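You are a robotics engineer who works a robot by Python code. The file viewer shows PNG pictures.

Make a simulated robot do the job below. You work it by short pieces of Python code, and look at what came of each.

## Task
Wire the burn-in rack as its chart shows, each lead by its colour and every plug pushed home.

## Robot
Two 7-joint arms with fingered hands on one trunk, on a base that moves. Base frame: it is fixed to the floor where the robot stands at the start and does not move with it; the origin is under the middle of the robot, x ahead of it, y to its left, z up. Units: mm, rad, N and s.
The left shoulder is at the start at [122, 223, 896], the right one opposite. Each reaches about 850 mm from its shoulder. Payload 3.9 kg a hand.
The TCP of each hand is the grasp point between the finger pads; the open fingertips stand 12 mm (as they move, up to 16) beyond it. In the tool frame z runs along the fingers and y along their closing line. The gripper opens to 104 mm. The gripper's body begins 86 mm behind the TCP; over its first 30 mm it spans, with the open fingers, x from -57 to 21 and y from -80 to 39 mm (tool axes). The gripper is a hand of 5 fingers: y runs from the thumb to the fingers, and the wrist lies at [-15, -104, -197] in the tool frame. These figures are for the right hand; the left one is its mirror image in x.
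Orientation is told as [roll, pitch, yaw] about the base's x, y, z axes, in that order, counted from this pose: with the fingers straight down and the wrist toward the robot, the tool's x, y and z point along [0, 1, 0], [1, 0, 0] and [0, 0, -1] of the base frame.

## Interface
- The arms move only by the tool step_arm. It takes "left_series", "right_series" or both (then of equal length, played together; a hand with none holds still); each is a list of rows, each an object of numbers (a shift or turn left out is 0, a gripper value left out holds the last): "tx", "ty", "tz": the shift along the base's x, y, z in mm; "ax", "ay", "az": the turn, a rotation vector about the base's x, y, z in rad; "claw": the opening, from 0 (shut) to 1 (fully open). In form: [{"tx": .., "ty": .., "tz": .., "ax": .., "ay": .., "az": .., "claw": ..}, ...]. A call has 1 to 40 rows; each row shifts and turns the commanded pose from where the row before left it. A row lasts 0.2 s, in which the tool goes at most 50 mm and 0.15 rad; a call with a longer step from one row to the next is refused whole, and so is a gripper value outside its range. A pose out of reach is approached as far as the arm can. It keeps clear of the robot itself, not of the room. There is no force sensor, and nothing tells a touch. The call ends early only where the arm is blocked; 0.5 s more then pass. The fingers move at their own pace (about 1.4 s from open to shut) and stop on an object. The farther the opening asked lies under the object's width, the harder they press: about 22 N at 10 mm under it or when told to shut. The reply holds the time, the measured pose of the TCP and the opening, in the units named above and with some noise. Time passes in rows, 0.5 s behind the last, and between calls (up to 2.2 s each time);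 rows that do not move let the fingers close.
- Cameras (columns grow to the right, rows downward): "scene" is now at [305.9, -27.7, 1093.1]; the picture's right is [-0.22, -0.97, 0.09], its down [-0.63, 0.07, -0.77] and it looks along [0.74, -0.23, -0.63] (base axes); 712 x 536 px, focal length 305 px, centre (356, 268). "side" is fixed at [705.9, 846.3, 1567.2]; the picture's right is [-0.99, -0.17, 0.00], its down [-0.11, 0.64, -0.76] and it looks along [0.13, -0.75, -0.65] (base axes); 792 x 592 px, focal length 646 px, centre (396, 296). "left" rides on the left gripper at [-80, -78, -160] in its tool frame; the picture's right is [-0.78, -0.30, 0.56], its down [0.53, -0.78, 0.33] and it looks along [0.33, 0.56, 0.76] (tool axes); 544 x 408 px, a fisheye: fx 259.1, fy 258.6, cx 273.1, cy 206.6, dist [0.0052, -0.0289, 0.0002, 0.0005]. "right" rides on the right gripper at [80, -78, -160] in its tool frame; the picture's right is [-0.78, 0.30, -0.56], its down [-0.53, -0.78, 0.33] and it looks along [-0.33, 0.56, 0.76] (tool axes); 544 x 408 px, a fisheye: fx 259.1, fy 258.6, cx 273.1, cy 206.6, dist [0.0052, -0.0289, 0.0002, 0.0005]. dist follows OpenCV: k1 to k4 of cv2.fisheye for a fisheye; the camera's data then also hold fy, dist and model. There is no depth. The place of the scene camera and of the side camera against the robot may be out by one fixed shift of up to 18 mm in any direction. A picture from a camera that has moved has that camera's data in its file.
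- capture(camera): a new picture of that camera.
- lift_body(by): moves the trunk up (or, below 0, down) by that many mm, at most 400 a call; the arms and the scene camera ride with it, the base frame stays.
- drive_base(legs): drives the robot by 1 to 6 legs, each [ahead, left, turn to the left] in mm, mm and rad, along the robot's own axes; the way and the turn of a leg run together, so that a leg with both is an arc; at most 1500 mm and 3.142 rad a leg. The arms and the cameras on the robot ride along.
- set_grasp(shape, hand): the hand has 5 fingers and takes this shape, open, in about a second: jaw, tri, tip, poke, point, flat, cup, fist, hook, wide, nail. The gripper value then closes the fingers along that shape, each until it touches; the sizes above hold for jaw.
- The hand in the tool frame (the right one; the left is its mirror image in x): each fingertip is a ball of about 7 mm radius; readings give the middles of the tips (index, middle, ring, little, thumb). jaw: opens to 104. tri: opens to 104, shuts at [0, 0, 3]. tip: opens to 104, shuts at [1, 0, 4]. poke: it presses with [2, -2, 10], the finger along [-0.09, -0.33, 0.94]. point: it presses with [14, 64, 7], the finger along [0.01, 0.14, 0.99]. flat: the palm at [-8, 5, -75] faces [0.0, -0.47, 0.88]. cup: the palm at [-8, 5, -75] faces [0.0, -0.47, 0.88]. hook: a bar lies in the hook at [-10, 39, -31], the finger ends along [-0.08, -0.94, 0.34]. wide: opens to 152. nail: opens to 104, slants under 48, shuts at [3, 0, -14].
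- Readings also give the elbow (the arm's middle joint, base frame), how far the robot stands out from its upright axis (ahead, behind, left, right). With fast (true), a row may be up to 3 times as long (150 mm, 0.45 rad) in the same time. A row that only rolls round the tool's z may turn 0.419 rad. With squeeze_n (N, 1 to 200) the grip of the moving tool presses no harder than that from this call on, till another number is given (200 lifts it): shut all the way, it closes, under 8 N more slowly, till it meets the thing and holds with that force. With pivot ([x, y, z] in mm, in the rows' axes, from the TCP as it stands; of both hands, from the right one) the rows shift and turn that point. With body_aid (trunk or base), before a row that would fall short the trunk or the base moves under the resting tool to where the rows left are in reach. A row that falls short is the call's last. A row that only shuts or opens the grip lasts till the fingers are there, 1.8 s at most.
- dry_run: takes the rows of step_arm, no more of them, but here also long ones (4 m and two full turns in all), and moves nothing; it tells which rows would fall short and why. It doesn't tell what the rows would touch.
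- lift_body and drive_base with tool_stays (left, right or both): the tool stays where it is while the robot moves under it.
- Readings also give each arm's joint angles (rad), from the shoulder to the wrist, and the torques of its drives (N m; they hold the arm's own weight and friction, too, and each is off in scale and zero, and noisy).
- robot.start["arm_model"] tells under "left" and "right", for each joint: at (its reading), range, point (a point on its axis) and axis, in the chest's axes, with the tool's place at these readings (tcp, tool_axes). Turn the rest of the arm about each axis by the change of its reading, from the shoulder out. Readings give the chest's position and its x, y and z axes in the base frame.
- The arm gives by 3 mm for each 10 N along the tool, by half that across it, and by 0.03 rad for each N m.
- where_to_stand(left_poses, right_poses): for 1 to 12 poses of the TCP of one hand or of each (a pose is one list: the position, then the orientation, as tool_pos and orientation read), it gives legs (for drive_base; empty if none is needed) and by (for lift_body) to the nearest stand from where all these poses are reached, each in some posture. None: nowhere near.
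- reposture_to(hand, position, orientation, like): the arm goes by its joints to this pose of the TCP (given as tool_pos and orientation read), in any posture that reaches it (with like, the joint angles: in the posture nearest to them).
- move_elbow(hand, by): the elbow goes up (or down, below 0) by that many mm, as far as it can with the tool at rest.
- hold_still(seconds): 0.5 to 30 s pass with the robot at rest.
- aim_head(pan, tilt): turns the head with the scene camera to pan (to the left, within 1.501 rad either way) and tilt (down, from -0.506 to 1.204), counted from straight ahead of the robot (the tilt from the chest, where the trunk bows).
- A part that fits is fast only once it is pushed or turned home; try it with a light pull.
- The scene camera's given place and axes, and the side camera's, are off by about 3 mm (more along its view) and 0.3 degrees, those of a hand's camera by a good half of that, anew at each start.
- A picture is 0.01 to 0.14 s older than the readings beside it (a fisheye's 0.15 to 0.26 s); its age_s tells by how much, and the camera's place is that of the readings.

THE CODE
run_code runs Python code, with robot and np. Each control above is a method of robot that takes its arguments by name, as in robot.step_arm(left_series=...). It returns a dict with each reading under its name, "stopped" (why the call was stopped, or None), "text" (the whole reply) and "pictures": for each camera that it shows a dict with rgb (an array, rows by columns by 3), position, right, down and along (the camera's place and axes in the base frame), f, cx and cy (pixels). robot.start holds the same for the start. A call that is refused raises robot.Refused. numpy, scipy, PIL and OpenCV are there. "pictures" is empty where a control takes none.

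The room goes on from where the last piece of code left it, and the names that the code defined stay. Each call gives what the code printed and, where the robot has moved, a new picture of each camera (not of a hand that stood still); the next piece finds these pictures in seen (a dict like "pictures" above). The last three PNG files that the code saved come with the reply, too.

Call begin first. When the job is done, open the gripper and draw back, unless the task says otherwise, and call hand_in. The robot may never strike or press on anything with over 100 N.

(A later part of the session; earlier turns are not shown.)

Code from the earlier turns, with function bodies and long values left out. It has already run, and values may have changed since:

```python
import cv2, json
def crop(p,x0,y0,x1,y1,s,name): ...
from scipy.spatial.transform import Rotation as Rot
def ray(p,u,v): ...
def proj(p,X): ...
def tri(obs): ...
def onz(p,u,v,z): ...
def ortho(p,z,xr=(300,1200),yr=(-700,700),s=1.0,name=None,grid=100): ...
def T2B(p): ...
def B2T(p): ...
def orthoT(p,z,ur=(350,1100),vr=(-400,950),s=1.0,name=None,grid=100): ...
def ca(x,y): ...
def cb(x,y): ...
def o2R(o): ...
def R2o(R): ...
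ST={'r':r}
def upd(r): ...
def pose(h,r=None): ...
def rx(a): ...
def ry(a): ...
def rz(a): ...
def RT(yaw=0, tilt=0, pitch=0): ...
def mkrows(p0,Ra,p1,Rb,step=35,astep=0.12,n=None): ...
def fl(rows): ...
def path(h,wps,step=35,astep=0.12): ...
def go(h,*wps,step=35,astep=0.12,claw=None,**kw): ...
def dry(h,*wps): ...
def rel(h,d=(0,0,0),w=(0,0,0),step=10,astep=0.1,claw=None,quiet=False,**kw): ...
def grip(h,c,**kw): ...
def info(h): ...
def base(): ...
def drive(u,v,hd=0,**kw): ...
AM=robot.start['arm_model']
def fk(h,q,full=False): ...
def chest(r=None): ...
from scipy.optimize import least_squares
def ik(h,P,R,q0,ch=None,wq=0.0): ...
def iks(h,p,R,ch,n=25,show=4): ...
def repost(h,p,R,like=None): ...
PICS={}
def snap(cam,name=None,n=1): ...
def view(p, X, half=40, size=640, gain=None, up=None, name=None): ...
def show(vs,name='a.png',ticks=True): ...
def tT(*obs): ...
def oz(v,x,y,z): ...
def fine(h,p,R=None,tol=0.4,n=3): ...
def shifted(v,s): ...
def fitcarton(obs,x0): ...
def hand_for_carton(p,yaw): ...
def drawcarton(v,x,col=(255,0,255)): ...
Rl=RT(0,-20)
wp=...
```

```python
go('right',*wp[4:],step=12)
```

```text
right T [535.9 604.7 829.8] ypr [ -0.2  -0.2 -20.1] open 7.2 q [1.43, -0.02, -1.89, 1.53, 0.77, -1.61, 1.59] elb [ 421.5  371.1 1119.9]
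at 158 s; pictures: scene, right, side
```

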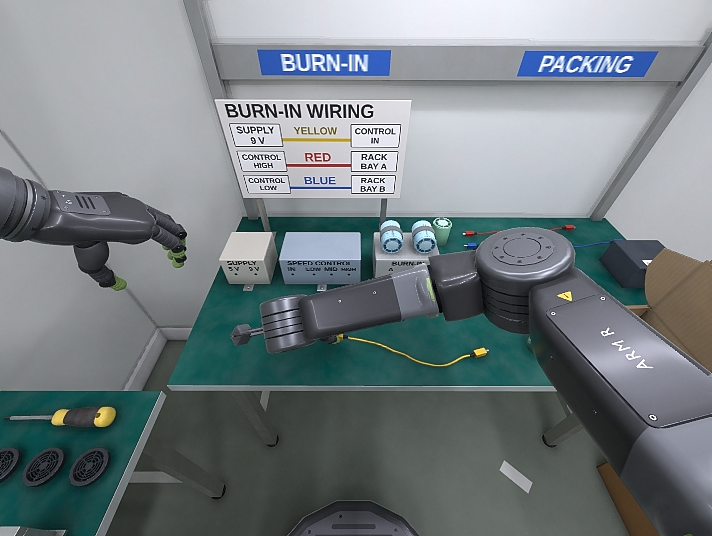

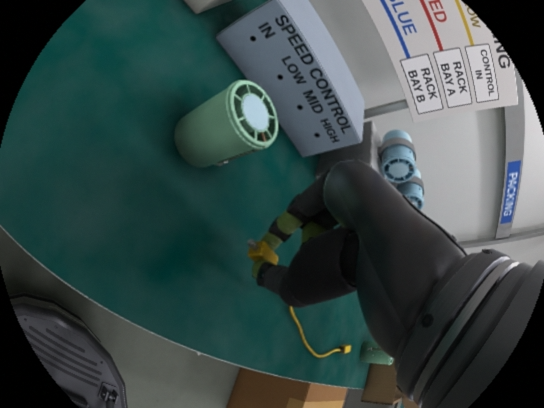

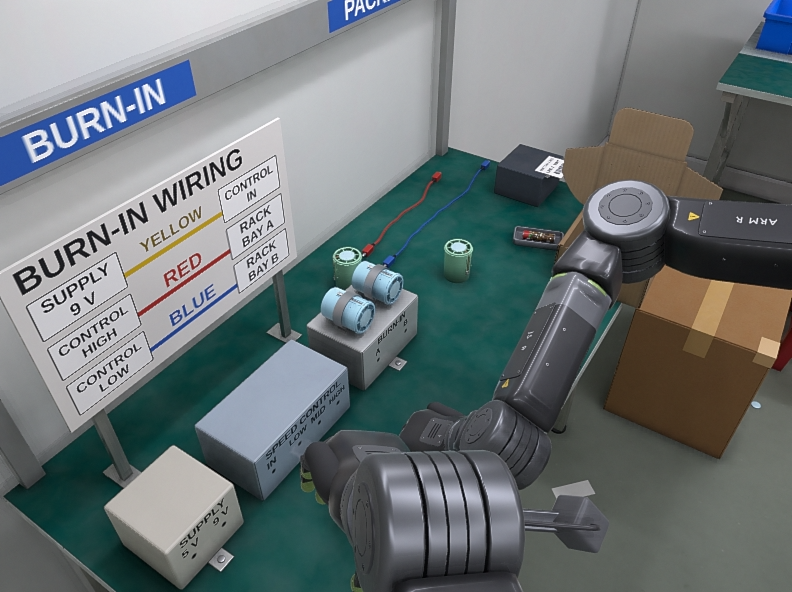

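```python
go('right',([530,608,802],Rl),step=8);fine('right',[530,608,794.5],Rl,tol=0.7,n=2)
r=upd(robot.step_arm(right_series=[{'claw':c} for c in [0.12,0.2,0.3]]))
rel('right',(0,0,40),step=10)
PICS['ya']=snap('right',n=2)
go('right',([530,560,920],RT(20,-20)),([500,400,1000],RT(60,-25)))
r=upd(robot.set_grasp(shape='tip',hand='left'));grip('left',0.3)
```

```text
right T [531.8 607.  803.6] ypr [ -0.2  -0.2 -20.1] open 7.2 q [1.34, -0.03, -1.88, 1.49, 0.68, -1.62, 1.57] elb [ 414.1  373.6 1088.3]
right T [529.7 608.6 794.4] ypr [ -0.2  -0.1 -19.6] open 7.2 q [1.28, -0.02, -1.83, 1.48, 0.61, -1.63, 1.54] elb [ 410.8  369.8 1073.9]
right T [529.8 609.3 835.1] ypr [ -0.2  -0.2 -19.6] open 30.8 q [1.33, 0.0, -1.77, 1.55, 0.65, -1.71, 1.51] elb [ 414.   363.1 1091.7]
right T [500.  399.9 998.9] ypr [ 60.1  -0.2 -25.2] open 30.8 q [1.78, 1.08, -1.77, 2.33, 1.01, -0.94, 0.26] elb [ 270.    64.9 1209.9]
left opening 31.2 [[-1.5, 23.8, 3.8], [9.1, -3.8, -47.7], [24.7, -7.1, -54.7], [35.6, -8.7, -61.8], [-0.6, -23.9, 2.5]]
at 170 s; pictures: scene, right, left, side
```

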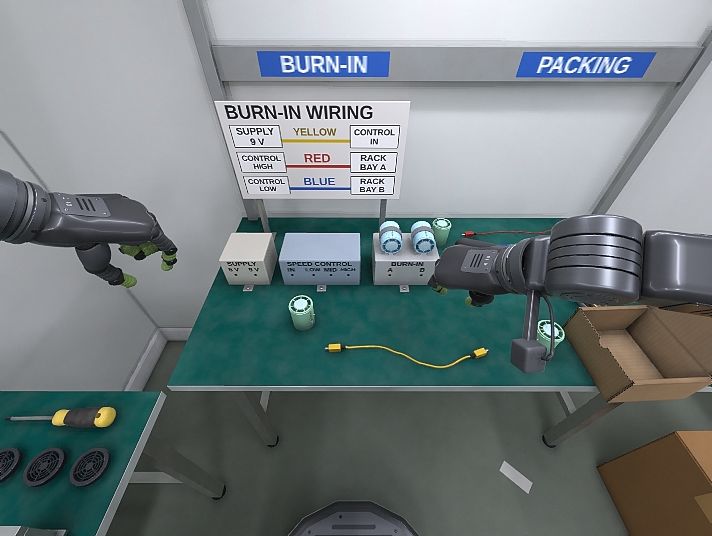

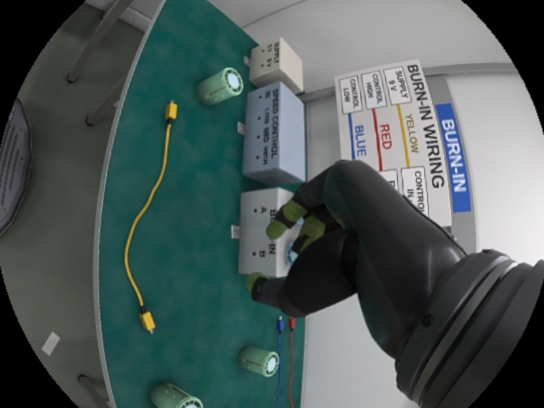

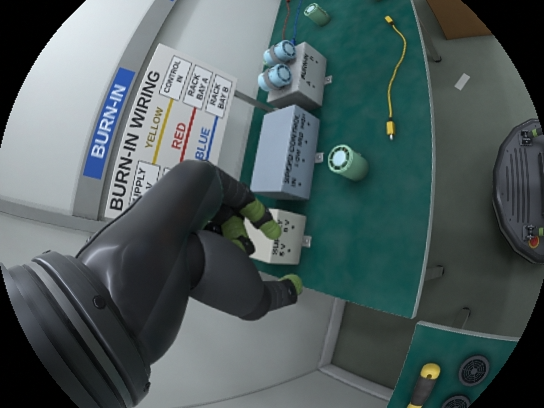

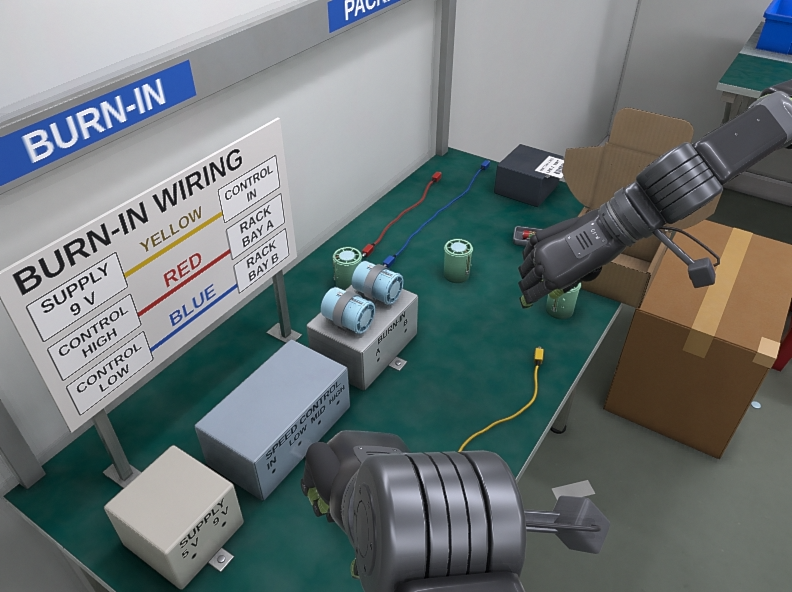

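```python
OB={'table':((447,-265,700),(1025,945,780.5)),'supply':((718,783,780),(830,897,866)),'ctrl':((718,548,780),(830,750,866)),'rack':((718,353,780),(830,514,866)),
'rackfans':((730,360,866),(822,508,922)),'chart':((900,420,780),(935,890,1260)),'wall':((1020,-400,0),(1100,1200,2000)),
'f1':((574,656,780),(626,708,850)),'f2':((509,128,780),(563,182,850)),'f3':((718,145,780),(772,200,850)),'f4':((870,280,780),(925,335,850)),
'carton':((412,-78,780),(597,92,862)),'lid':((358,-82,860),(652,-52,1078)),'black':((705,-255,780),(830,-125,870)),'tray':((598,-55,780),(712,25,800))}
def hspheres(h,shape='tip'):
    s=[(-17,5,-58,42),(-15,-30,-100,44),(-15,-68,-150,42),(-15,-104,-197,62),(84,-85,-169,30),(40,-95,-185,22),(0,-42,-55,24)]
    if shape=='tip': s+=[(0,14,0,9),(0,-14,0,9),(3,30,-22,13),(0,-28,-20,14),(8,36,-50,14)]
    else: s+=[(-17,10,-45,35)]
    s=np.array(s,float)
    if h=='left': s[:,0]*=-1
    return s
def sph(h,p,R,shape='tip',elbow=None):
    s=hspheres(h,shape);c=B2T(T2B(p)+s[:,:3]@R.T);r=s[:,3]
    if elbow is not None:
        w=c[3];e=np.array([w+(elbow-w)*t for t in (.25,.5,.75,1.)]);c=np.vstack([c,e]);r=np.r_[r,[52,52,58,68]]
    return c,r
def clear(c,r,skip=()):
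    best=(1e9,None,None)
    for k,(lo,hi) in OB.items():
        if k in skip: continue
        d=np.linalg.norm(np.maximum(np.maximum(np.array(lo)-c,c-np.array(hi)),0),axis=1)-r
        i=d.argmin()
        if d[i]<best[0]: best=(round(float(d[i]),1),k,int(i))
    return best
SHP={'left':'tip','right':'tip'}
def cur_sph(h):
    p,R=pose(h);return sph(h,B2T(p),R,SHP[h],B2T(ST['r'][h+'_elbow']))
def pair(a,b): return float((np.linalg.norm(a[0][:,None]-b[0][None],axis=2)-a[1][:,None]-b[1][None]).min())
def check(h,*wps,skip=()):
    p,R=pose(h);q=np.array(ST['r'][h+'_joint angles']);oth=cur_sph('left' if h=='right' else 'right');rg=np.array(AM[h]['range'])
    for w,Wr in wps:
        w=p if w is None else T2B(w);Wr=R if Wr is None else Wr
        dr=Rot.from_matrix(Wr@R.T).as_rotvec();n=max(2,int(max(np.linalg.norm(w-p)/25,np.linalg.norm(dr)/.15)))
        best=(1e9,);bo=1e9;me=0;mg=9
        for t in np.linspace(0,1,n+1)[1:]:
            pp=p+(w-p)*t;RR=Rot.from_rotvec(dr*t).as_matrix()@R
            q,e,pts=ik(h,pp,RR,q);me=max(me,e);mg=min(mg,np.min(np.minimum(q-rg[:,0],rg[:,1]-q)))
            s=sph(h,B2T(pp),RR,SHP[h],B2T(pts[3]));best=min(best,clear(*s,skip=skip),key=lambda x:x[0]);bo=min(bo,pair(s,oth))
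        print(' ->',B2T(w),'clear',best,'other %.0f ikerr %.3f mg %.2f'%(bo,me,mg),'elb',B2T(pts[3]))
        p,R=w,Wr
drive(160,590,0)
r=upd(robot.set_grasp(shape='fist',hand='right'));SHP['right']='fist';print(r['right_fingertips'])
info('right');info('left')
wp=[([660,560,960],RT(60,-45)),([720,640,930],RT(70,-70))]
check('right',*wp)
```

```text
base T [162.6 593.6] hdg -0.3 chest [ 144.2  596.3 1184.8] [-299.0, 93.0] [461.0, 367.0, 612.0, 567.0]
[[5.8, -4.8, -55.8], [-8.8, -7.8, -55.2], [-25.6, -10.1, -57.4], [-37.6, -11.0, -61.2], [20.9, 20.0, -20.4]]
right T [582.1 426.8 998.2] ypr [ 60.   -0.3 -25.2] open 0.1 q [1.78, 1.08, -1.77, 2.33, 1.01, -0.94, 0.27] elb [ 348.2   92.7 1211.4]
left T [ 557.3  874.3 1079.7] ypr [-50.2   0.   15. ] open 31.2 q [1.86, 1.41, -1.51, 2.23, 1.59, -1.13, -0.1] elb [ 252.1 1136.3 1202.5]
 -> [660. 560. 960.] clear (100.7, 'rackfans', 7) other 226 ikerr 0.000 mg 0.21 elb [ 477.8  238.9 1176.6]
 -> [720. 640. 930.] clear (59.4, 'f1', 4) other 185 ikerr 0.000 mg 0.53 elb [ 500.   327.2 1135.2]
at 173 s; pictures: scene, right, left, side
```

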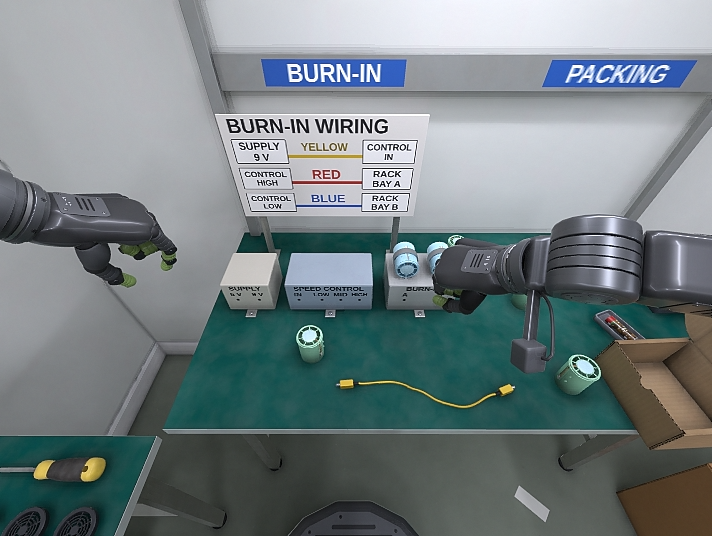

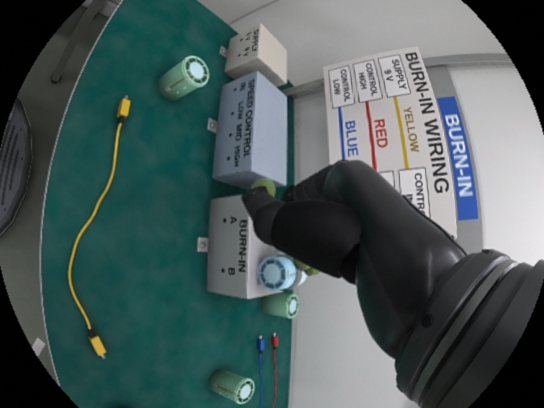

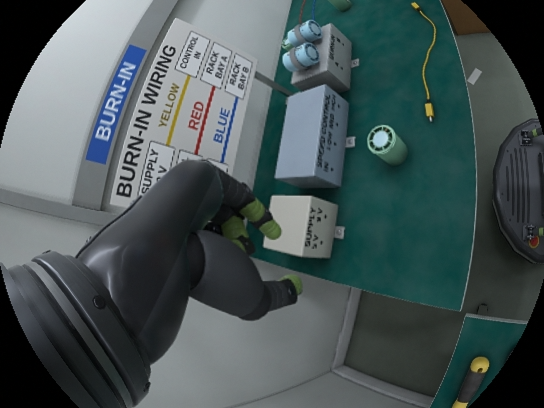

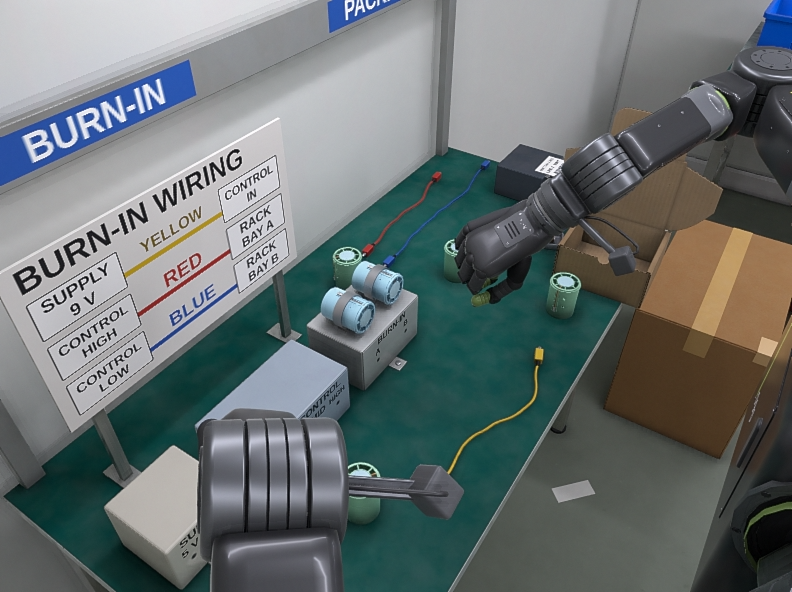

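```python
r=upd(robot.set_grasp(shape='tip',hand='right'));SHP['right']='tip';grip('right',0.2)
CAL=[]
def csnap(h,n=3,wait=0.6):
    r=upd(robot.hold_still(seconds=wait));p=snap(h,n=n);p['hand']=h;p['tcp']=pose(h);p['base']=r['robot x, y, heading'];return p
def safego(h,*wps,minc=8,skip=(),**kw):
    check(h,*wps,skip=skip);return go(h,*wps,**kw)
CAL.append(csnap('right'))
wp=[([660,560,960],RT(60,-45)),([720,640,930],RT(70,-70)),([790,640,915],RT(75,-85))]
check('right',*wp)
for w in wp[:2]:
    go('right',w,step=25);CAL.append(csnap('right'))
v=view(CAL[-1],[718,600,822],50);show([v],'a.png')
```

```text
right opening 21.4 [[0.0, 17.4, 4.4], [-8.2, -4.2, -47.0], [-25.4, -7.2, -54.2], [-35.9, -8.8, -62.1], [-0.3, -18.6, 3.1]]
 -> [660. 560. 960.] clear (85.7, 'rackfans', 8) other 226 ikerr 0.000 mg 0.22 elb [ 477.9  238.9 1176.8]
 -> [720. 640. 930.] clear (55.0, 'ctrl', 7) other 185 ikerr 0.000 mg 0.53 elb [ 500.1  327.3 1135.3]
 -> [790. 640. 915.] clear (22.6, 'f1', 4) other 202 ikerr 0.000 mg 0.48 elb [ 497.6  346.1 1110.3]
right T [661.8 559.  958.2] ypr [ 59.9   0.1 -44.9] open 21.6 q [1.58, 0.48, -1.81, 2.05, 0.44, -1.22, 0.56] elb [ 477.4  235.  1174.6]
right T [719.2 640.2 930.6] ypr [ 69.9  -0.1 -70.1] open 21.6 q [1.48, 0.2, -1.98, 1.74, -0.05, -1.2, 0.56] elb [ 502.3  326.  1134.9]
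at 182 s; pictures: scene, right, side, a.png
```

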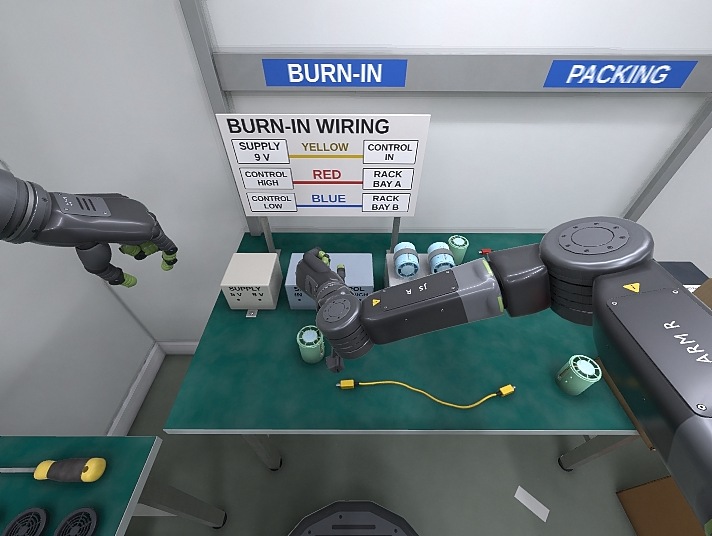

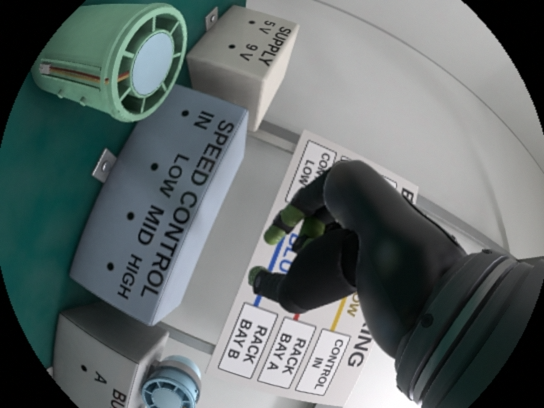

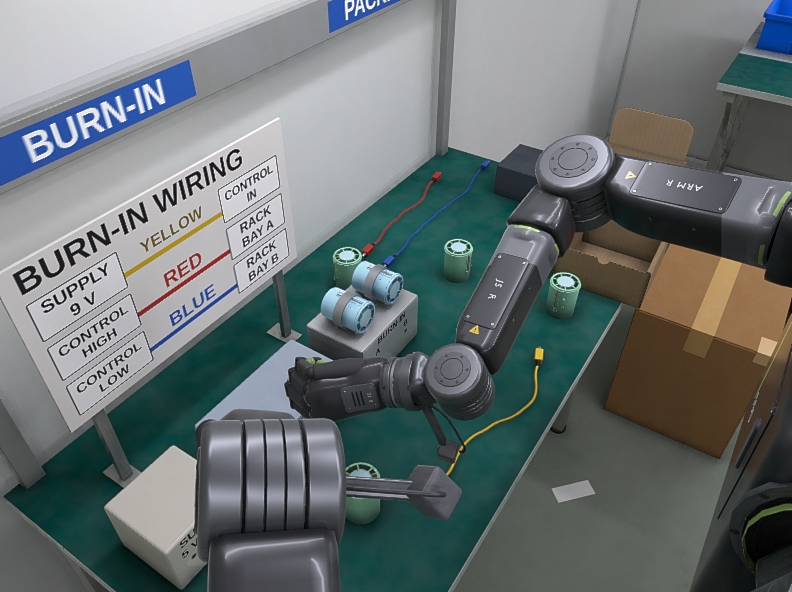

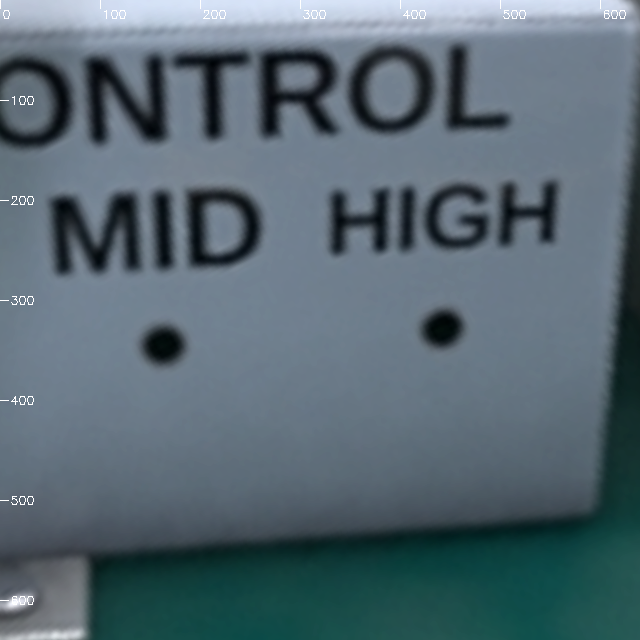

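```python
wpr=[([740,760,950],RT(80,-60)),([640,700,960],RT(40,-40)),([660,600,950],RT(100,-60)),([640,480,900],RT(70,-50)),([620,440,900],RT(20,-20)),([580,400,950],RT(60,-30))]
go('left',([480,900,1100],RT(-50,15)))
check('right',*wpr)
```

```text
left T [ 479.9  900.5 1099.4] ypr [-50.1  -0.2  15.1] open 31.2 q [1.92, 1.65, -1.4, 2.4, 1.75, -1.25, -0.15] elb [ 177.8 1145.8 1184.3]
 -> [740. 760. 950.] clear (61.5, 'ctrl', 7) other 131 ikerr 0.000 mg 0.37 elb [ 504.3  404.5 1159.6]
 -> [640. 700. 960.] clear (76.8, 'ctrl', 8) other 65 ikerr 0.000 mg 0.32 elb [ 501.8  420.2 1152.6]
 -> [660. 600. 950.] clear (91.7, 'ctrl', 8) other 101 ikerr 0.000 mg 0.42 elb [ 453.1  196.1 1177.1]
 -> [640. 480. 900.] clear (71.7, 'rack', 7) other 291 ikerr 0.000 mg 0.35 elb [ 418.6  154.3 1151.8]
 -> [620. 440. 900.] clear (71.3, 'rackfans', 0) other 297 ikerr 0.000 mg 0.34 elb [ 427.7  165.9 1143.9]
 -> [580. 400. 950.] clear (87.3, 'rackfans', 9) other 323 ikerr 0.000 mg 0.17 elb [ 327.1   82.8 1184.2]
at 183 s; pictures: scene, left, side
```

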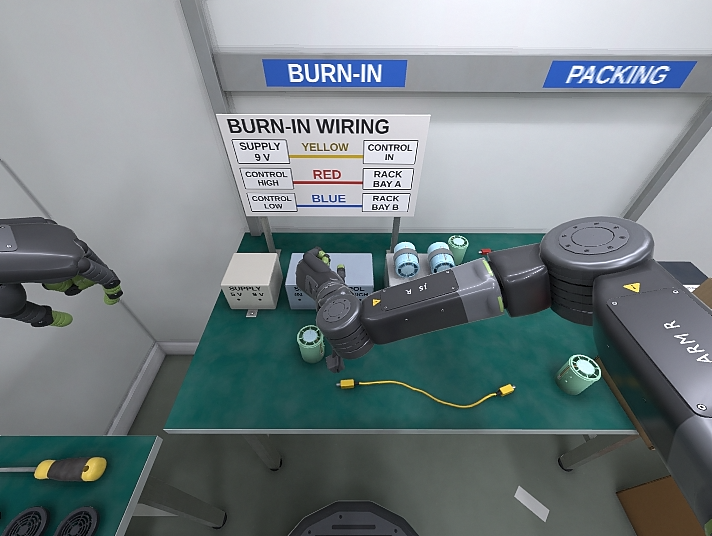

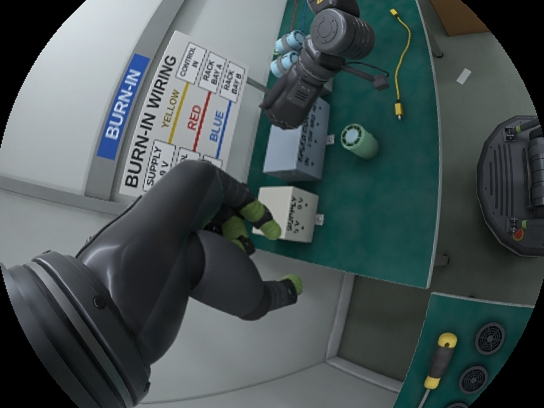

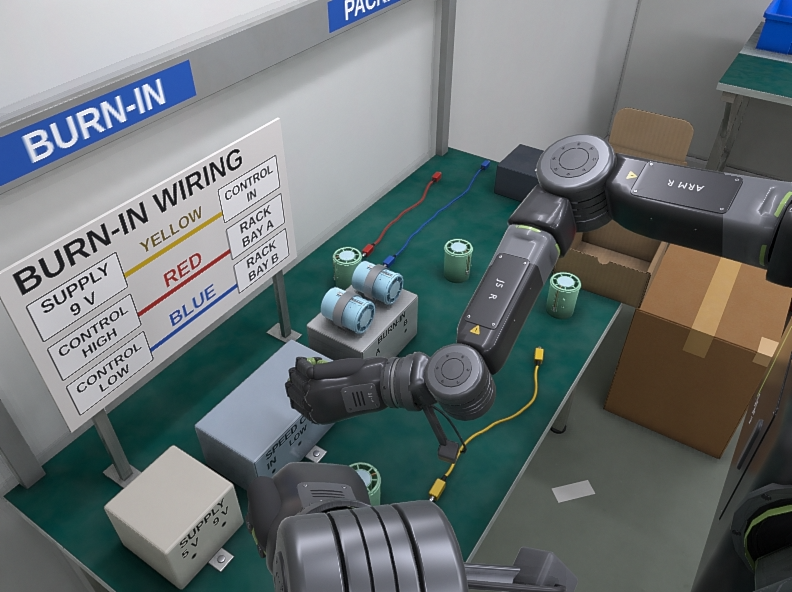

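```python
for w in wpr:
    go('right',w,step=30);CAL.append(csnap('right'))
go('right',([540,330,1020],RT(50,-25)))
wpl=[([650,860,950],RT(-60,30)),([720,820,940],RT(-90,60)),([700,720,950],RT(-70,55)),([660,760,930],RT(-110,40)),([700,620,940],RT(-80,60)),([620,560,900],RT(-50,35)),([640,680,930],RT(-20,15))]
check('left',*wpl)
```

```text
right T [740.1 759.3 950.2] ypr [ 79.9   0.1 -60.2] open 21.6 q [1.53, -0.02, -1.87, 1.42, 0.26, -0.86, 0.39] elb [ 506.4  398.9 1152.1]
right T [640.3 700.1 960.4] ypr [ 39.9  -0.1 -39.8] open 21.6 q [1.38, -0.07, -1.55, 1.61, 0.44, -1.69, 0.66] elb [ 499.5  414.1 1112.1]
right T [658.7 598.6 950.9] ypr [100.2   0.2 -60.2] open 21.6 q [1.5, 0.66, -1.85, 2.02, 0.13, -0.49, 0.14] elb [ 447.   183.5 1151.6]
right T [641.1 479.7 900.2] ypr [ 69.8  -0.2 -50.1] open 21.6 q [1.34, 0.82, -1.81, 2.17, 0.09, -0.95, 0.39] elb [ 407.9  145.5 1118.9]
right T [620.8 440.3 900.4] ypr [ 20.2   0.  -19.9] open 21.6 q [1.27, 0.75, -1.51, 2.11, 0.56, -1.46, 0.93] elb [ 422.7  162.  1103. ]
right T [579.4 400.9 950.2] ypr [ 59.8  -0.5 -29.9] open 21.6 q [1.41, 1.17, -1.58, 2.36, 0.74, -0.94, 0.22] elb [ 325.4   80.4 1153.9]
right T [ 542.1  329.5 1020.3] ypr [ 50.3   0.3 -25.3] open 21.6 q [1.57, 1.43, -1.44, 2.44, 1.15, -1.05, 0.1] elb [ 247.1   49.3 1185.9]
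 -> [650. 860. 950.] clear (94.8, 'supply', 7) other 425 ikerr 0.000 mg 0.14 elb [ 311.8 1119.7 1173. ]
 -> [720. 820. 940.] clear (65.0, 'supply', 7) other 410 ikerr 0.000 mg 0.48 elb [ 339.  1105.3 1159.8]
 -> [700. 720. 950.] clear (67.6, 'supply', 8) other 299 ikerr 0.000 mg 0.47 elb [ 398.8 1043.1 1086.5]
 -> [660. 760. 930.] clear (73.8, 'ctrl', 7) other 311 ikerr 0.000 mg 0.48 elb [ 355.4 1089.8 1123.7]
 -> [700. 620. 940.] clear (66.6, 'ctrl', 7) other 215 ikerr 0.000 mg 0.54 elb [402.4 967.3 994. ]
 -> [620. 560. 900.] clear (63.6, 'ctrl', 7) other 134 ikerr 0.000 mg 0.42 elb [400.8 839.8 942.8]
 -> [640. 680. 930.] clear (60.7, 'f1', 8) other 144 ikerr 0.000 mg 0.20 elb [389.9 876.1 938.7]
at 200 s; pictures: scene, right, side
```

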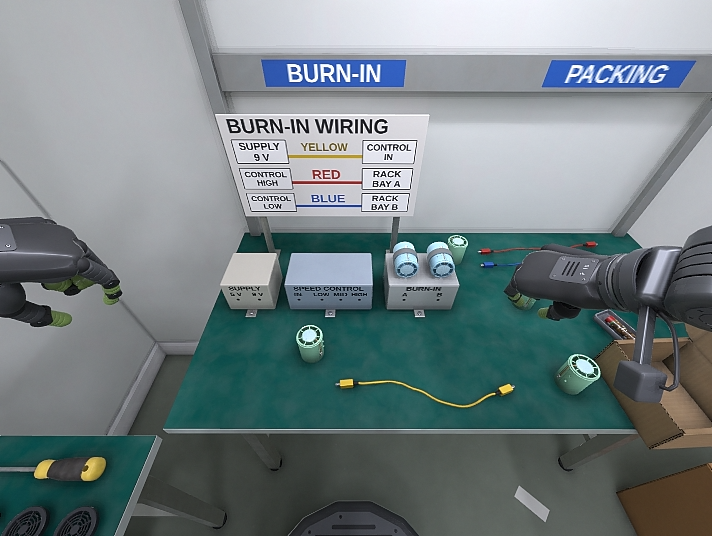

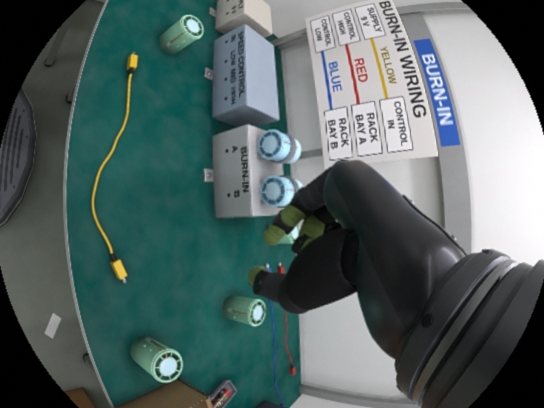

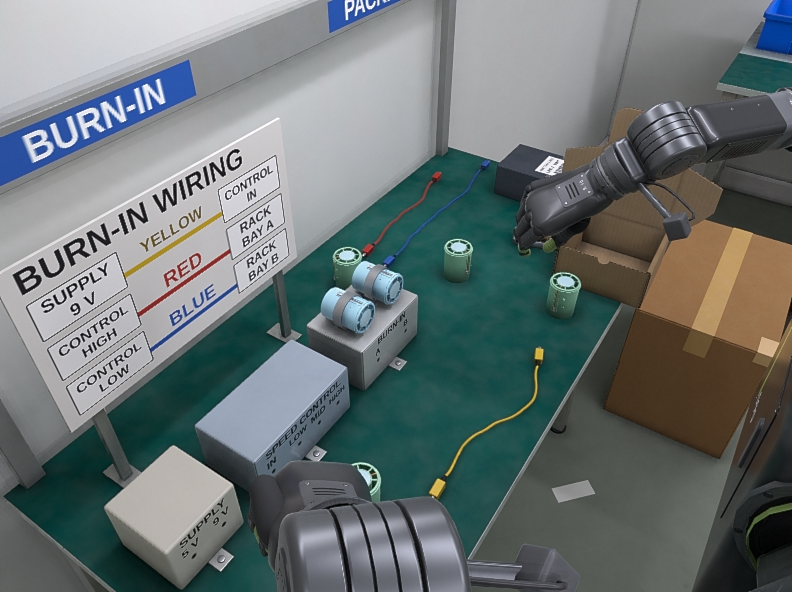

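```python
for w in wpl:
    go('left',w,step=30);CAL.append(csnap('left'))
SOCK={'5V':[717,864,822],'9V':[717,815,822],'IN':[717,722,822],'LOW':[717,669,822],'MID':[717,622,822],'HIGH':[717,576,822],'A':[717,468,822],'B':[717,388,822]}
def facepatch(p,X,half=10,s=8):
    g=np.arange(-half,half+1e-9,1/s);dv,dz=np.meshgrid(-g,-g)
    Pt=T2B(np.stack([np.full_like(dv,X[0]),X[1]+dv,X[2]+dz],-1));uv=proj(p,Pt).astype(np.float32)
    return cv2.remap(p['rgb'],uv[...,0],uv[...,1],cv2.INTER_CUBIC),dv,dz,uv
from scipy import ndimage as ndi
def findsock(p,X,half=10):
    X=np.array(X,float)
    for it in range(2):
        im,dv,dz,uv=facepatch(p,X,half if it==0 else 7)
        if uv.min()<3 or uv[...,0].max()>p['rgb'].shape[1]-4 or uv[...,1].max()>p['rgb'].shape[0]-4: return None
        g=im.astype(float).mean(2);bg=np.percentile(g,70);mn=ndi.gaussian_filter(g,3).min()
        if bg<45 or mn>0.6*bg: return None
        lab,n=ndi.label(g<(bg+mn)/2);best=None
        for i in range(1,n+1):
            m=lab==i;A=m.sum()/64
            if m[0].any() or m[-1].any() or m[:,0].any() or m[:,-1].any(): continue
            if 20<A<55 and m.sum()/((np.ptp(dv[m])*8+1)*(np.ptp(dz[m])*8+1))>0.65: best=m;area=A
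        if best is None: return None
        m=ndi.binary_dilation(best,iterations=10);w=np.clip((bg-g)/(bg-mn)-0.15,0,0.7)*m
        X=X+[0,(w*dv).sum()/w.sum(),(w*dz).sum()/w.sum()]
    return proj(p,T2B(X)),X,area
OBS=[]
for i,p in enumerate(CAL):
    s=''
    for k,X in SOCK.items():
        f=findsock(p,X)
        if f: OBS.append((i,k,f[0]));s+=' %s(%.1f,%.1f d%.1f)'%(k,f[1][1],f[1][2],2*np.sqrt(f[2]/np.pi))
    print(i,p['hand'],s)
```

```text
left T [650.9 860.6 948.5] ypr [-59.9   0.1  30.2] open 31.2 q [1.51, 1.22, -1.67, 2.07, 1.01, -0.71, -0.14] elb [ 311.7 1118.4 1176.4]
left T [718.3 819.5 942.2] ypr [-89.9   0.3  59.9] open 31.2 q [1.5, 1.13, -1.86, 1.86, 0.75, -0.08, -0.56] elb [ 338.1 1107.3 1162.8]
left T [701.9 719.2 947.6] ypr [-70.   -0.2  55.3] open 31.2 q [1.09, 0.81, -1.33, 2.05, 0.27, -0.92, -0.05] elb [ 392.7 1042.2 1070. ]
left T [660.3 761.8 931.1] ypr [-110.2   -0.1   40.2] open 31.2 q [1.41, 1.05, -1.6, 1.8, 2.05, -0.63, -1.77] elb [ 359.1 1092.2 1145.2]
left T [698.1 619.  940.7] ypr [-80.3  -0.3  59.7] open 31.2 q [1.07, 0.59, -1.38, 1.97, 0.15, -0.89, -0.11] elb [ 425.7  986.8 1042.7]
left T [620.3 560.9 898.6] ypr [-49.7   0.4  35.1] open 31.2 q [0.94, 0.2, -1.27, 1.91, 0.17, -1.58, 0.29] elb [439.9 865.8 985.6]
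left T [641.  679.9 930.6] ypr [-20.1  -0.3  14.7] open 31.2 q [0.86, 0.39, -0.89, 1.99, 0.37, -1.74, 0.55] elb [419.  930.9 982.5]
0 right  5V(867.0,819.3 d7.1) 9V(816.9,819.4 d6.8) IN(723.8,819.2 d6.6) LOW(669.8,819.1 d6.3) MID(625.8,819.1 d6.0) HIGH(581.8,819.0 d6.1)
1 right  5V(865.0,819.8 d6.3) 9V(814.9,819.7 d6.1) IN(721.8,819.4 d5.8) LOW(667.6,819.3 d5.8) MID(623.5,819.2 d5.8) HIGH(579.4,819.1 d5.9) A(473.8,818.9 d5.9) B(393.3,818.6 d5.8)
2 right  5V(863.5,820.5 d6.1) 9V(814.2,820.3 d5.9) IN(722.0,820.1 d6.1) LOW(668.3,819.9 d6.2) MID(624.6,819.8 d6.1) HIGH(580.6,819.7 d6.1)
3 right  5V(864.2,821.4 d6.0) 9V(814.4,821.6 d6.1) IN(721.9,821.8 d6.2) LOW(668.0,821.9 d6.1) MID(624.1,822.0 d5.9)
4 right  5V(865.0,821.6 d5.9) 9V(815.3,821.6 d5.9) IN(722.9,821.4 d5.7) LOW(669.2,821.3 d5.7) MID(625.4,821.3 d5.6) HIGH(581.7,821.2 d5.8)
5 right  5V(862.0,818.4 d6.5) 9V(812.3,818.5 d6.5) IN(719.9,819.0 d5.7) LOW(666.1,819.1 d5.9) MID(622.3,819.2 d5.8) HIGH(578.5,819.3 d5.8) A(473.6,819.7 d6.3)
6 right  5V(863.8,819.6 d6.5) 9V(813.8,819.8 d6.1) IN(721.5,820.0 d5.8) LOW(667.7,820.1 d5.6) MID(623.9,820.2 d5.6) HIGH(580.0,820.2 d5.7)
7 right  LOW(668.9,821.6 d5.8) MID(625.1,821.4 d5.7) HIGH(581.2,821.1 d5.7)
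8 right  5V(867.4,818.9 d6.7) 9V(817.3,818.8 d7.0) IN(724.0,818.9 d6.4) LOW(670.0,818.7 d5.8) MID(626.0,818.7 d5.9) HIGH(581.8,818.6 d6.0)
9 left  5V(865.1,822.2 d6.1) 9V(814.9,822.1 d6.2) IN(721.3,821.9 d5.8) LOW(666.8,821.8 d6.0) MID(622.4,821.7 d6.0) HIGH(578.0,821.6 d6.0) A(471.5,821.3 d6.4)
10 left  5V(866.7,820.0 d6.6) 9V(815.9,819.7 d6.6) IN(721.2,819.3 d6.3) LOW(665.9,819.0 d6.1) MID(620.7,818.9 d6.0) HIGH(575.6,818.7 d6.0) A(466.7,817.9 d7.6)
11 left  5V(866.3,820.4 d6.6) 9V(815.9,820.2 d6.6) IN(721.7,819.7 d6.2) LOW(666.7,819.5 d6.2) MID(621.8,819.2 d6.3) HIGH(576.8,819.0 d6.3) A(469.0,818.4 d6.4) B(386.3,818.1 d6.4)
12 left  5V(868.2,822.5 d6.4) 9V(818.1,822.3 d6.4) IN(724.6,821.8 d6.2) LOW(669.9,821.5 d6.1) MID(625.3,821.3 d6.5) HIGH(580.5,820.9 d6.5)
13 left  IN(722.9,820.5 d6.4) LOW(668.4,820.3 d6.4) MID(624.1,820.2 d6.3) HIGH(579.5,820.1 d6.1) A(472.9,819.8 d6.3) B(391.2,819.6 d6.3)
14 left  9V(814.1,822.3 d6.1) IN(721.2,821.9 d6.0) LOW(667.2,821.7 d6.0) HIGH(578.9,821.4 d6.1) A(473.1,820.9 d6.3) B(392.3,820.5 d6.3)
15 left  IN(721.9,823.8 d6.1) LOW(667.9,823.2 d5.8) MID(623.8,822.7 d6.0) HIGH(579.5,822.4 d6.1) A(473.5,821.3 d6.3) B(392.2,820.5 d6.2)
at 217 s; pictures: scene, left, side
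```

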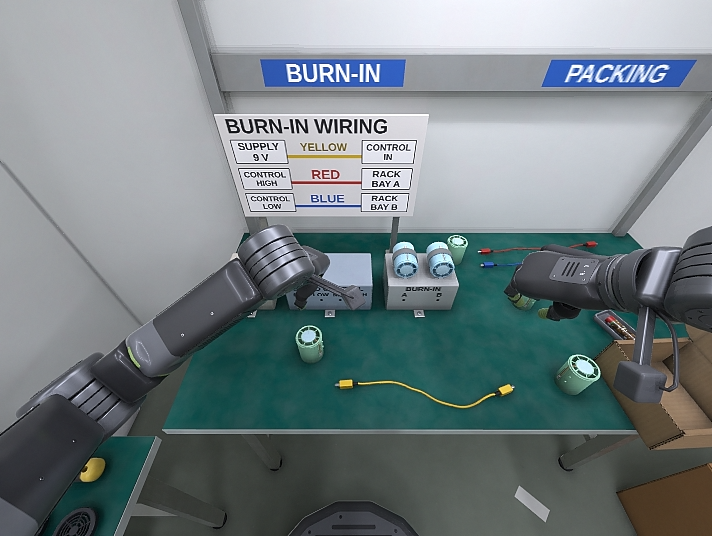

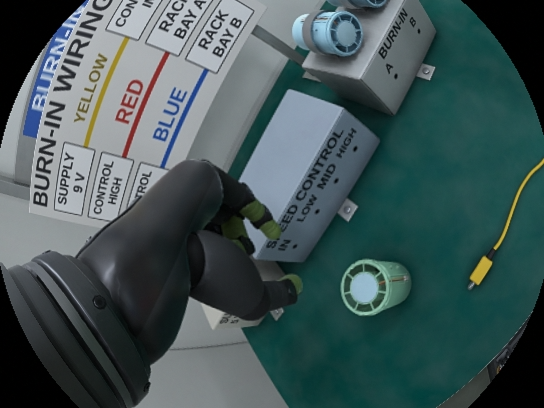

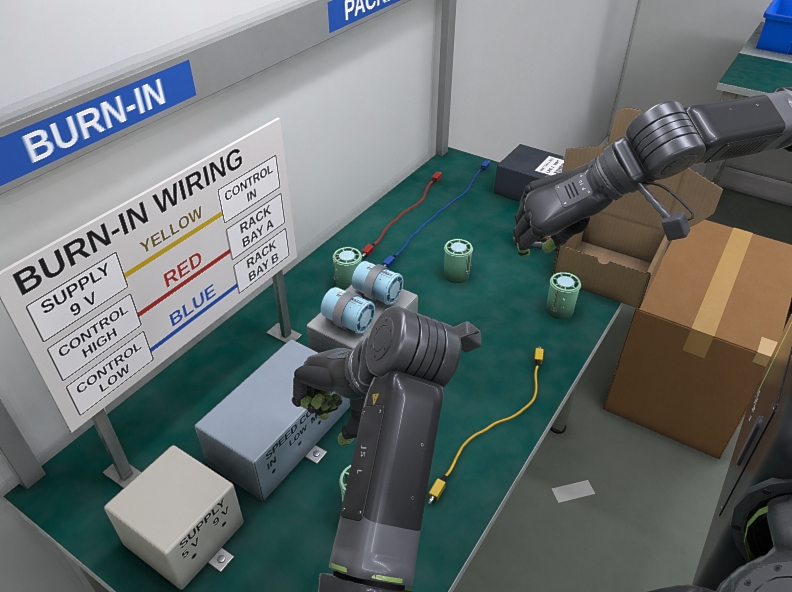

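```python
np.set_printoptions(precision=2,suppress=True,linewidth=160)
def camR(p): return np.stack([p['right'],p['down'],p['along']],1)
def corr(p,c):
    q=dict(p);Rc=camR(p);u_,_,vt=np.linalg.svd(Rc);Rc=u_@vt
    q['position']=p['position']+Rc@c[:3];Rn=Rc@Rot.from_rotvec(np.asarray(c[3:6])*1e-3).as_matrix()
    q['right'],q['down'],q['along']=Rn.T;return q
for p in CAL[:3]+CAL[-3:]:
    P,Q=p['tcp'];print(p['hand'],Q.T@(p['position']-P),(Q.T@p['along']*1000),p['base'])
names=list(SOCK)
def unpack(x): return {'right':x[:6],'left':x[6:12]},{k:x[12+3*i:15+3*i] for i,k in enumerate(names)}
def f(x):
    cc,pts=unpack(x);cams=[corr(p,cc[p['hand']]) for p in CAL]
    return np.r_[np.concatenate([proj(cams[i],T2B(pts[k]))-uv for i,k,uv in OBS])/0.3,x[:3]/2,x[3:6]/3,x[6:9]/2,x[9:12]/3]
s=least_squares(f,np.r_[np.zeros(12),np.concatenate([SOCK[k] for k in names])],loss='soft_l1');cc,pts=unpack(s.x)
print(cc);print(pts)
res=s.fun[:-12].reshape(-1,2)*0.3;print('rms px',res.std())
for i,p in enumerate(CAL):
    q=corr(p,cc[p['hand']]);e=[]
    for j,k,uv in OBS:
        if j==i:
            o,d=ray(q,*uv);w=T2B(pts[k])-o;e.append(B2T(w-d*(w@d)))
    print(i,p['hand'],np.mean(e,0),np.std(e,0))
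```

```text
right [  80.05  -78.63 -159.42] [-334.01  555.95  761.14] [385.6, 479.6, -0.415]
right [  80.68  -80.   -161.41] [-335.42  556.14  760.34] [385.6, 479.6, -0.415]
right [  79.85  -77.98 -160.69] [-333.07  556.3   761.33] [385.6, 479.6, -0.415]
left [ -80.36  -77.37 -159.99] [334.75 554.31 761.94] [385.6, 479.6, -0.415]
left [ -80.21  -76.97 -160.86] [333.02 557.05 760.72] [385.6, 479.6, -0.415]
left [ -79.2   -79.28 -160.37] [334.21 557.35 760.05] [385.6, 479.6, -0.415]
{'right': array([-2.81, -0.9 ,  0.94, -4.11,  8.6 ,  0.62]), 'left': array([ 2.24,  0.69,  4.2 , -0.38, -1.62,  1.08])}
{'5V': array([720.14, 865.67, 819.07]), '9V': array([719.98, 815.49, 819.04]), 'IN': array([719.39, 722.24, 819.16]), 'LOW': array([719.  , 668.18, 819.17]), 'MID': array([718.59, 624.27, 819.31]), 'HIGH': array([718.36, 580.18, 819.18]), 'A': array([717.38, 474.77, 818.99]), 'B': array([716.12, 395.31, 819.54])}
rms px 0.3662544375205185
0 right [ 0.11 -0.47 -0.3 ] [0.05 0.13 0.05]
1 right [0.17 0.54 0.34] [0.08 0.27 0.21]
2 right [-0.01 -0.25  0.11] [0.19 0.33 0.28]
3 right [-0.28 -0.29 -0.38] [0.15 0.02 0.01]
4 right [-0.46  0.33 -0.48] [0.13 0.34 0.24]
5 right [0.   0.44 0.6 ] [0.1  0.28 0.16]
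6 right [-0.27  0.1  -0.43] [0.03 0.05 0.08]
7 right [ 0.04 -0.27 -0.05] [0.07 0.1  0.06]
8 right [ 0.55 -0.55  0.04] [0.11 0.08 0.04]
9 left [0.03 0.06 0.07] [0.29 0.15 0.16]
10 left [0.2  0.06 0.15] [0.11 0.08 0.05]
11 left [0.21 0.24 0.03] [0.14 0.26 0.09]
12 left [-0.08 -0.2   0.1 ] [0.08 0.07 0.05]
13 left [-0.63 -0.1  -0.6 ] [0.37 0.38 0.09]
14 left [-0.1   0.29  0.04] [0.12 0.18 0.11]
15 left [ 0.24 -0.75  0.23] [0.19 0.13 0.24]
at 217 s; pictures: none, as the robot has not moved
```

```python
NOM={}
for h in ['right','left']:
    ps=[p for p in CAL if p['hand']==h]
    t=np.mean([p['tcp'][1].T@(p['position']-p['tcp'][0]) for p in ps],0)
    Rm=Rot.from_matrix([p['tcp'][1].T@camR(p) for p in ps]).mean().as_matrix();NOM[h]=(t,Rm);print(h,t)
def fromtcp(p):
    q=dict(p);P,Q=p['tcp'];t,Rm=NOM[p['hand']];q['position']=P+Q@t;q['right'],q['down'],q['along']=(Q@Rm).T;return q
def ba(cams0,x0):
    def f(x):
        cc,pts=unpack(x);cams=[corr(p,cc[p['hand']]) for p in cams0]
        return np.r_[np.concatenate([proj(cams[i],T2B(pts[k]))-uv for i,k,uv in OBS])/0.3,x[:3]/2,x[3:6]/3,x[6:9]/2,x[9:12]/3]
    s=least_squares(f,x0,loss='soft_l1');print('rms',(s.fun[:-12]*.3).std(),s.x[:12]);return s
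s2=ba([fromtcp(p) for p in CAL],s.x)
# repeatability of small moves seen by the left camera
go('left',([680,640,920],RT(-70,45)))
log=[]
for d in [(0,0,0),(0,1,0),(0,1,0),(0,-0.5,0),(0,-0.5,0),(0,0,0.5),(0,0,0.5),(0,0,-1),(0,-1,0),(2,0,0),(2,0,0),(-4,0,0)]:
    rel('left',d,quiet=True);p=csnap('left',n=2,wait=0.5);q=corr(p,cc['left'])
    uv=[(k,findsock(q,pts[k])) for k in ['IN','LOW','MID','HIGH','A']];uv=[(k,u[0]) for k,u in uv if u]
    def g(x): 
        w=corr(q,x);return np.r_[np.concatenate([proj(w,T2B(pts[k]))-u for k,u in uv])/0.1,x[:3]/1,x[3:]/1]
    x=least_squares(g,np.zeros(6)).x;w=corr(q,x)
    t,Rm=NOM['left'];tc=lambda c:B2T(c['position']-camR(c)@Rm.T@t)
    print(d,'read',B2T(p['tcp'][0]),'camdata',tc(p),'visual',tc(w)-tc(q)+tc(p),len(uv))
```

```text
right [  79.83  -78.5  -160.01]
left [ -80.34  -78.04 -160.75]
rms 0.4161616370283612 [-1.08 -1.88  0.   -8.56  5.12 -2.07  2.61  1.16  4.39  3.21 -3.46  1.36]
left T [679.   640.04 919.2 ] ypr [-69.89   0.23  45.32] open 31.2 q [0.96, 0.55, -1.19, 1.98, 0.34, -1.12, -0.13] elb [ 416.99  972.54 1013.9 ]
(0, 0, 0) read [679.27 639.93 918.9 ] camdata [680.57 640.64 918.66] visual [679.39 639.34 919.37] 5
(0, 1, 0) read [678.29 640.93 920.  ] camdata [679.52 641.03 919.33] visual [678.57 640.33 919.46] 5
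(0, 1, 0) read [677.42 643.17 920.1 ] camdata [678.33 642.29 919.16] visual [678.4  642.46 919.89] 5
(0, -0.5, 0) read [678.85 641.39 918.8 ] camdata [679.19 641.76 919.49] visual [678.89 641.31 919.98] 5
(0, -0.5, 0) read [678.81 641.48 918.7 ] camdata [679.13 641.87 919.49] visual [678.9  641.42 920.  ] 5
(0, 0, 0.5) read [678.81 641.48 918.7 ] camdata [679.15 641.88 919.49] visual [678.92 641.45 920.  ] 5
(0, 0, 0.5) read [678.7  641.98 921.7 ] camdata [679.17 641.89 920.88] visual [678.68 641.48 921.3 ] 5
(0, 0, -1) read [679.22 641.55 921.2 ] camdata [679.33 642.45 919.07] visual [679.17 641.26 920.62] 5
(0, -1, 0) read [678.72 640.68 919.4 ] camdata [679.13 641.23 920.14] visual [678.86 640.27 919.86] 5
(2, 0, 0) read [680.14 641.18 920.  ] camdata [680.43 640.58 920.13] visual [680.41 640.23 920.4 ] 5
(2, 0, 0) read [682.54 639.18 919.2 ] camdata [683.45 641.25 919.19] visual [682.83 640.13 919.57] 5
(-4, 0, 0) read [678.42 640.87 919.7 ] camdata [679.25 640.11 919.77] visual [679.15 640.04 920.15] 5
at 232 s; pictures: scene, left, side
```

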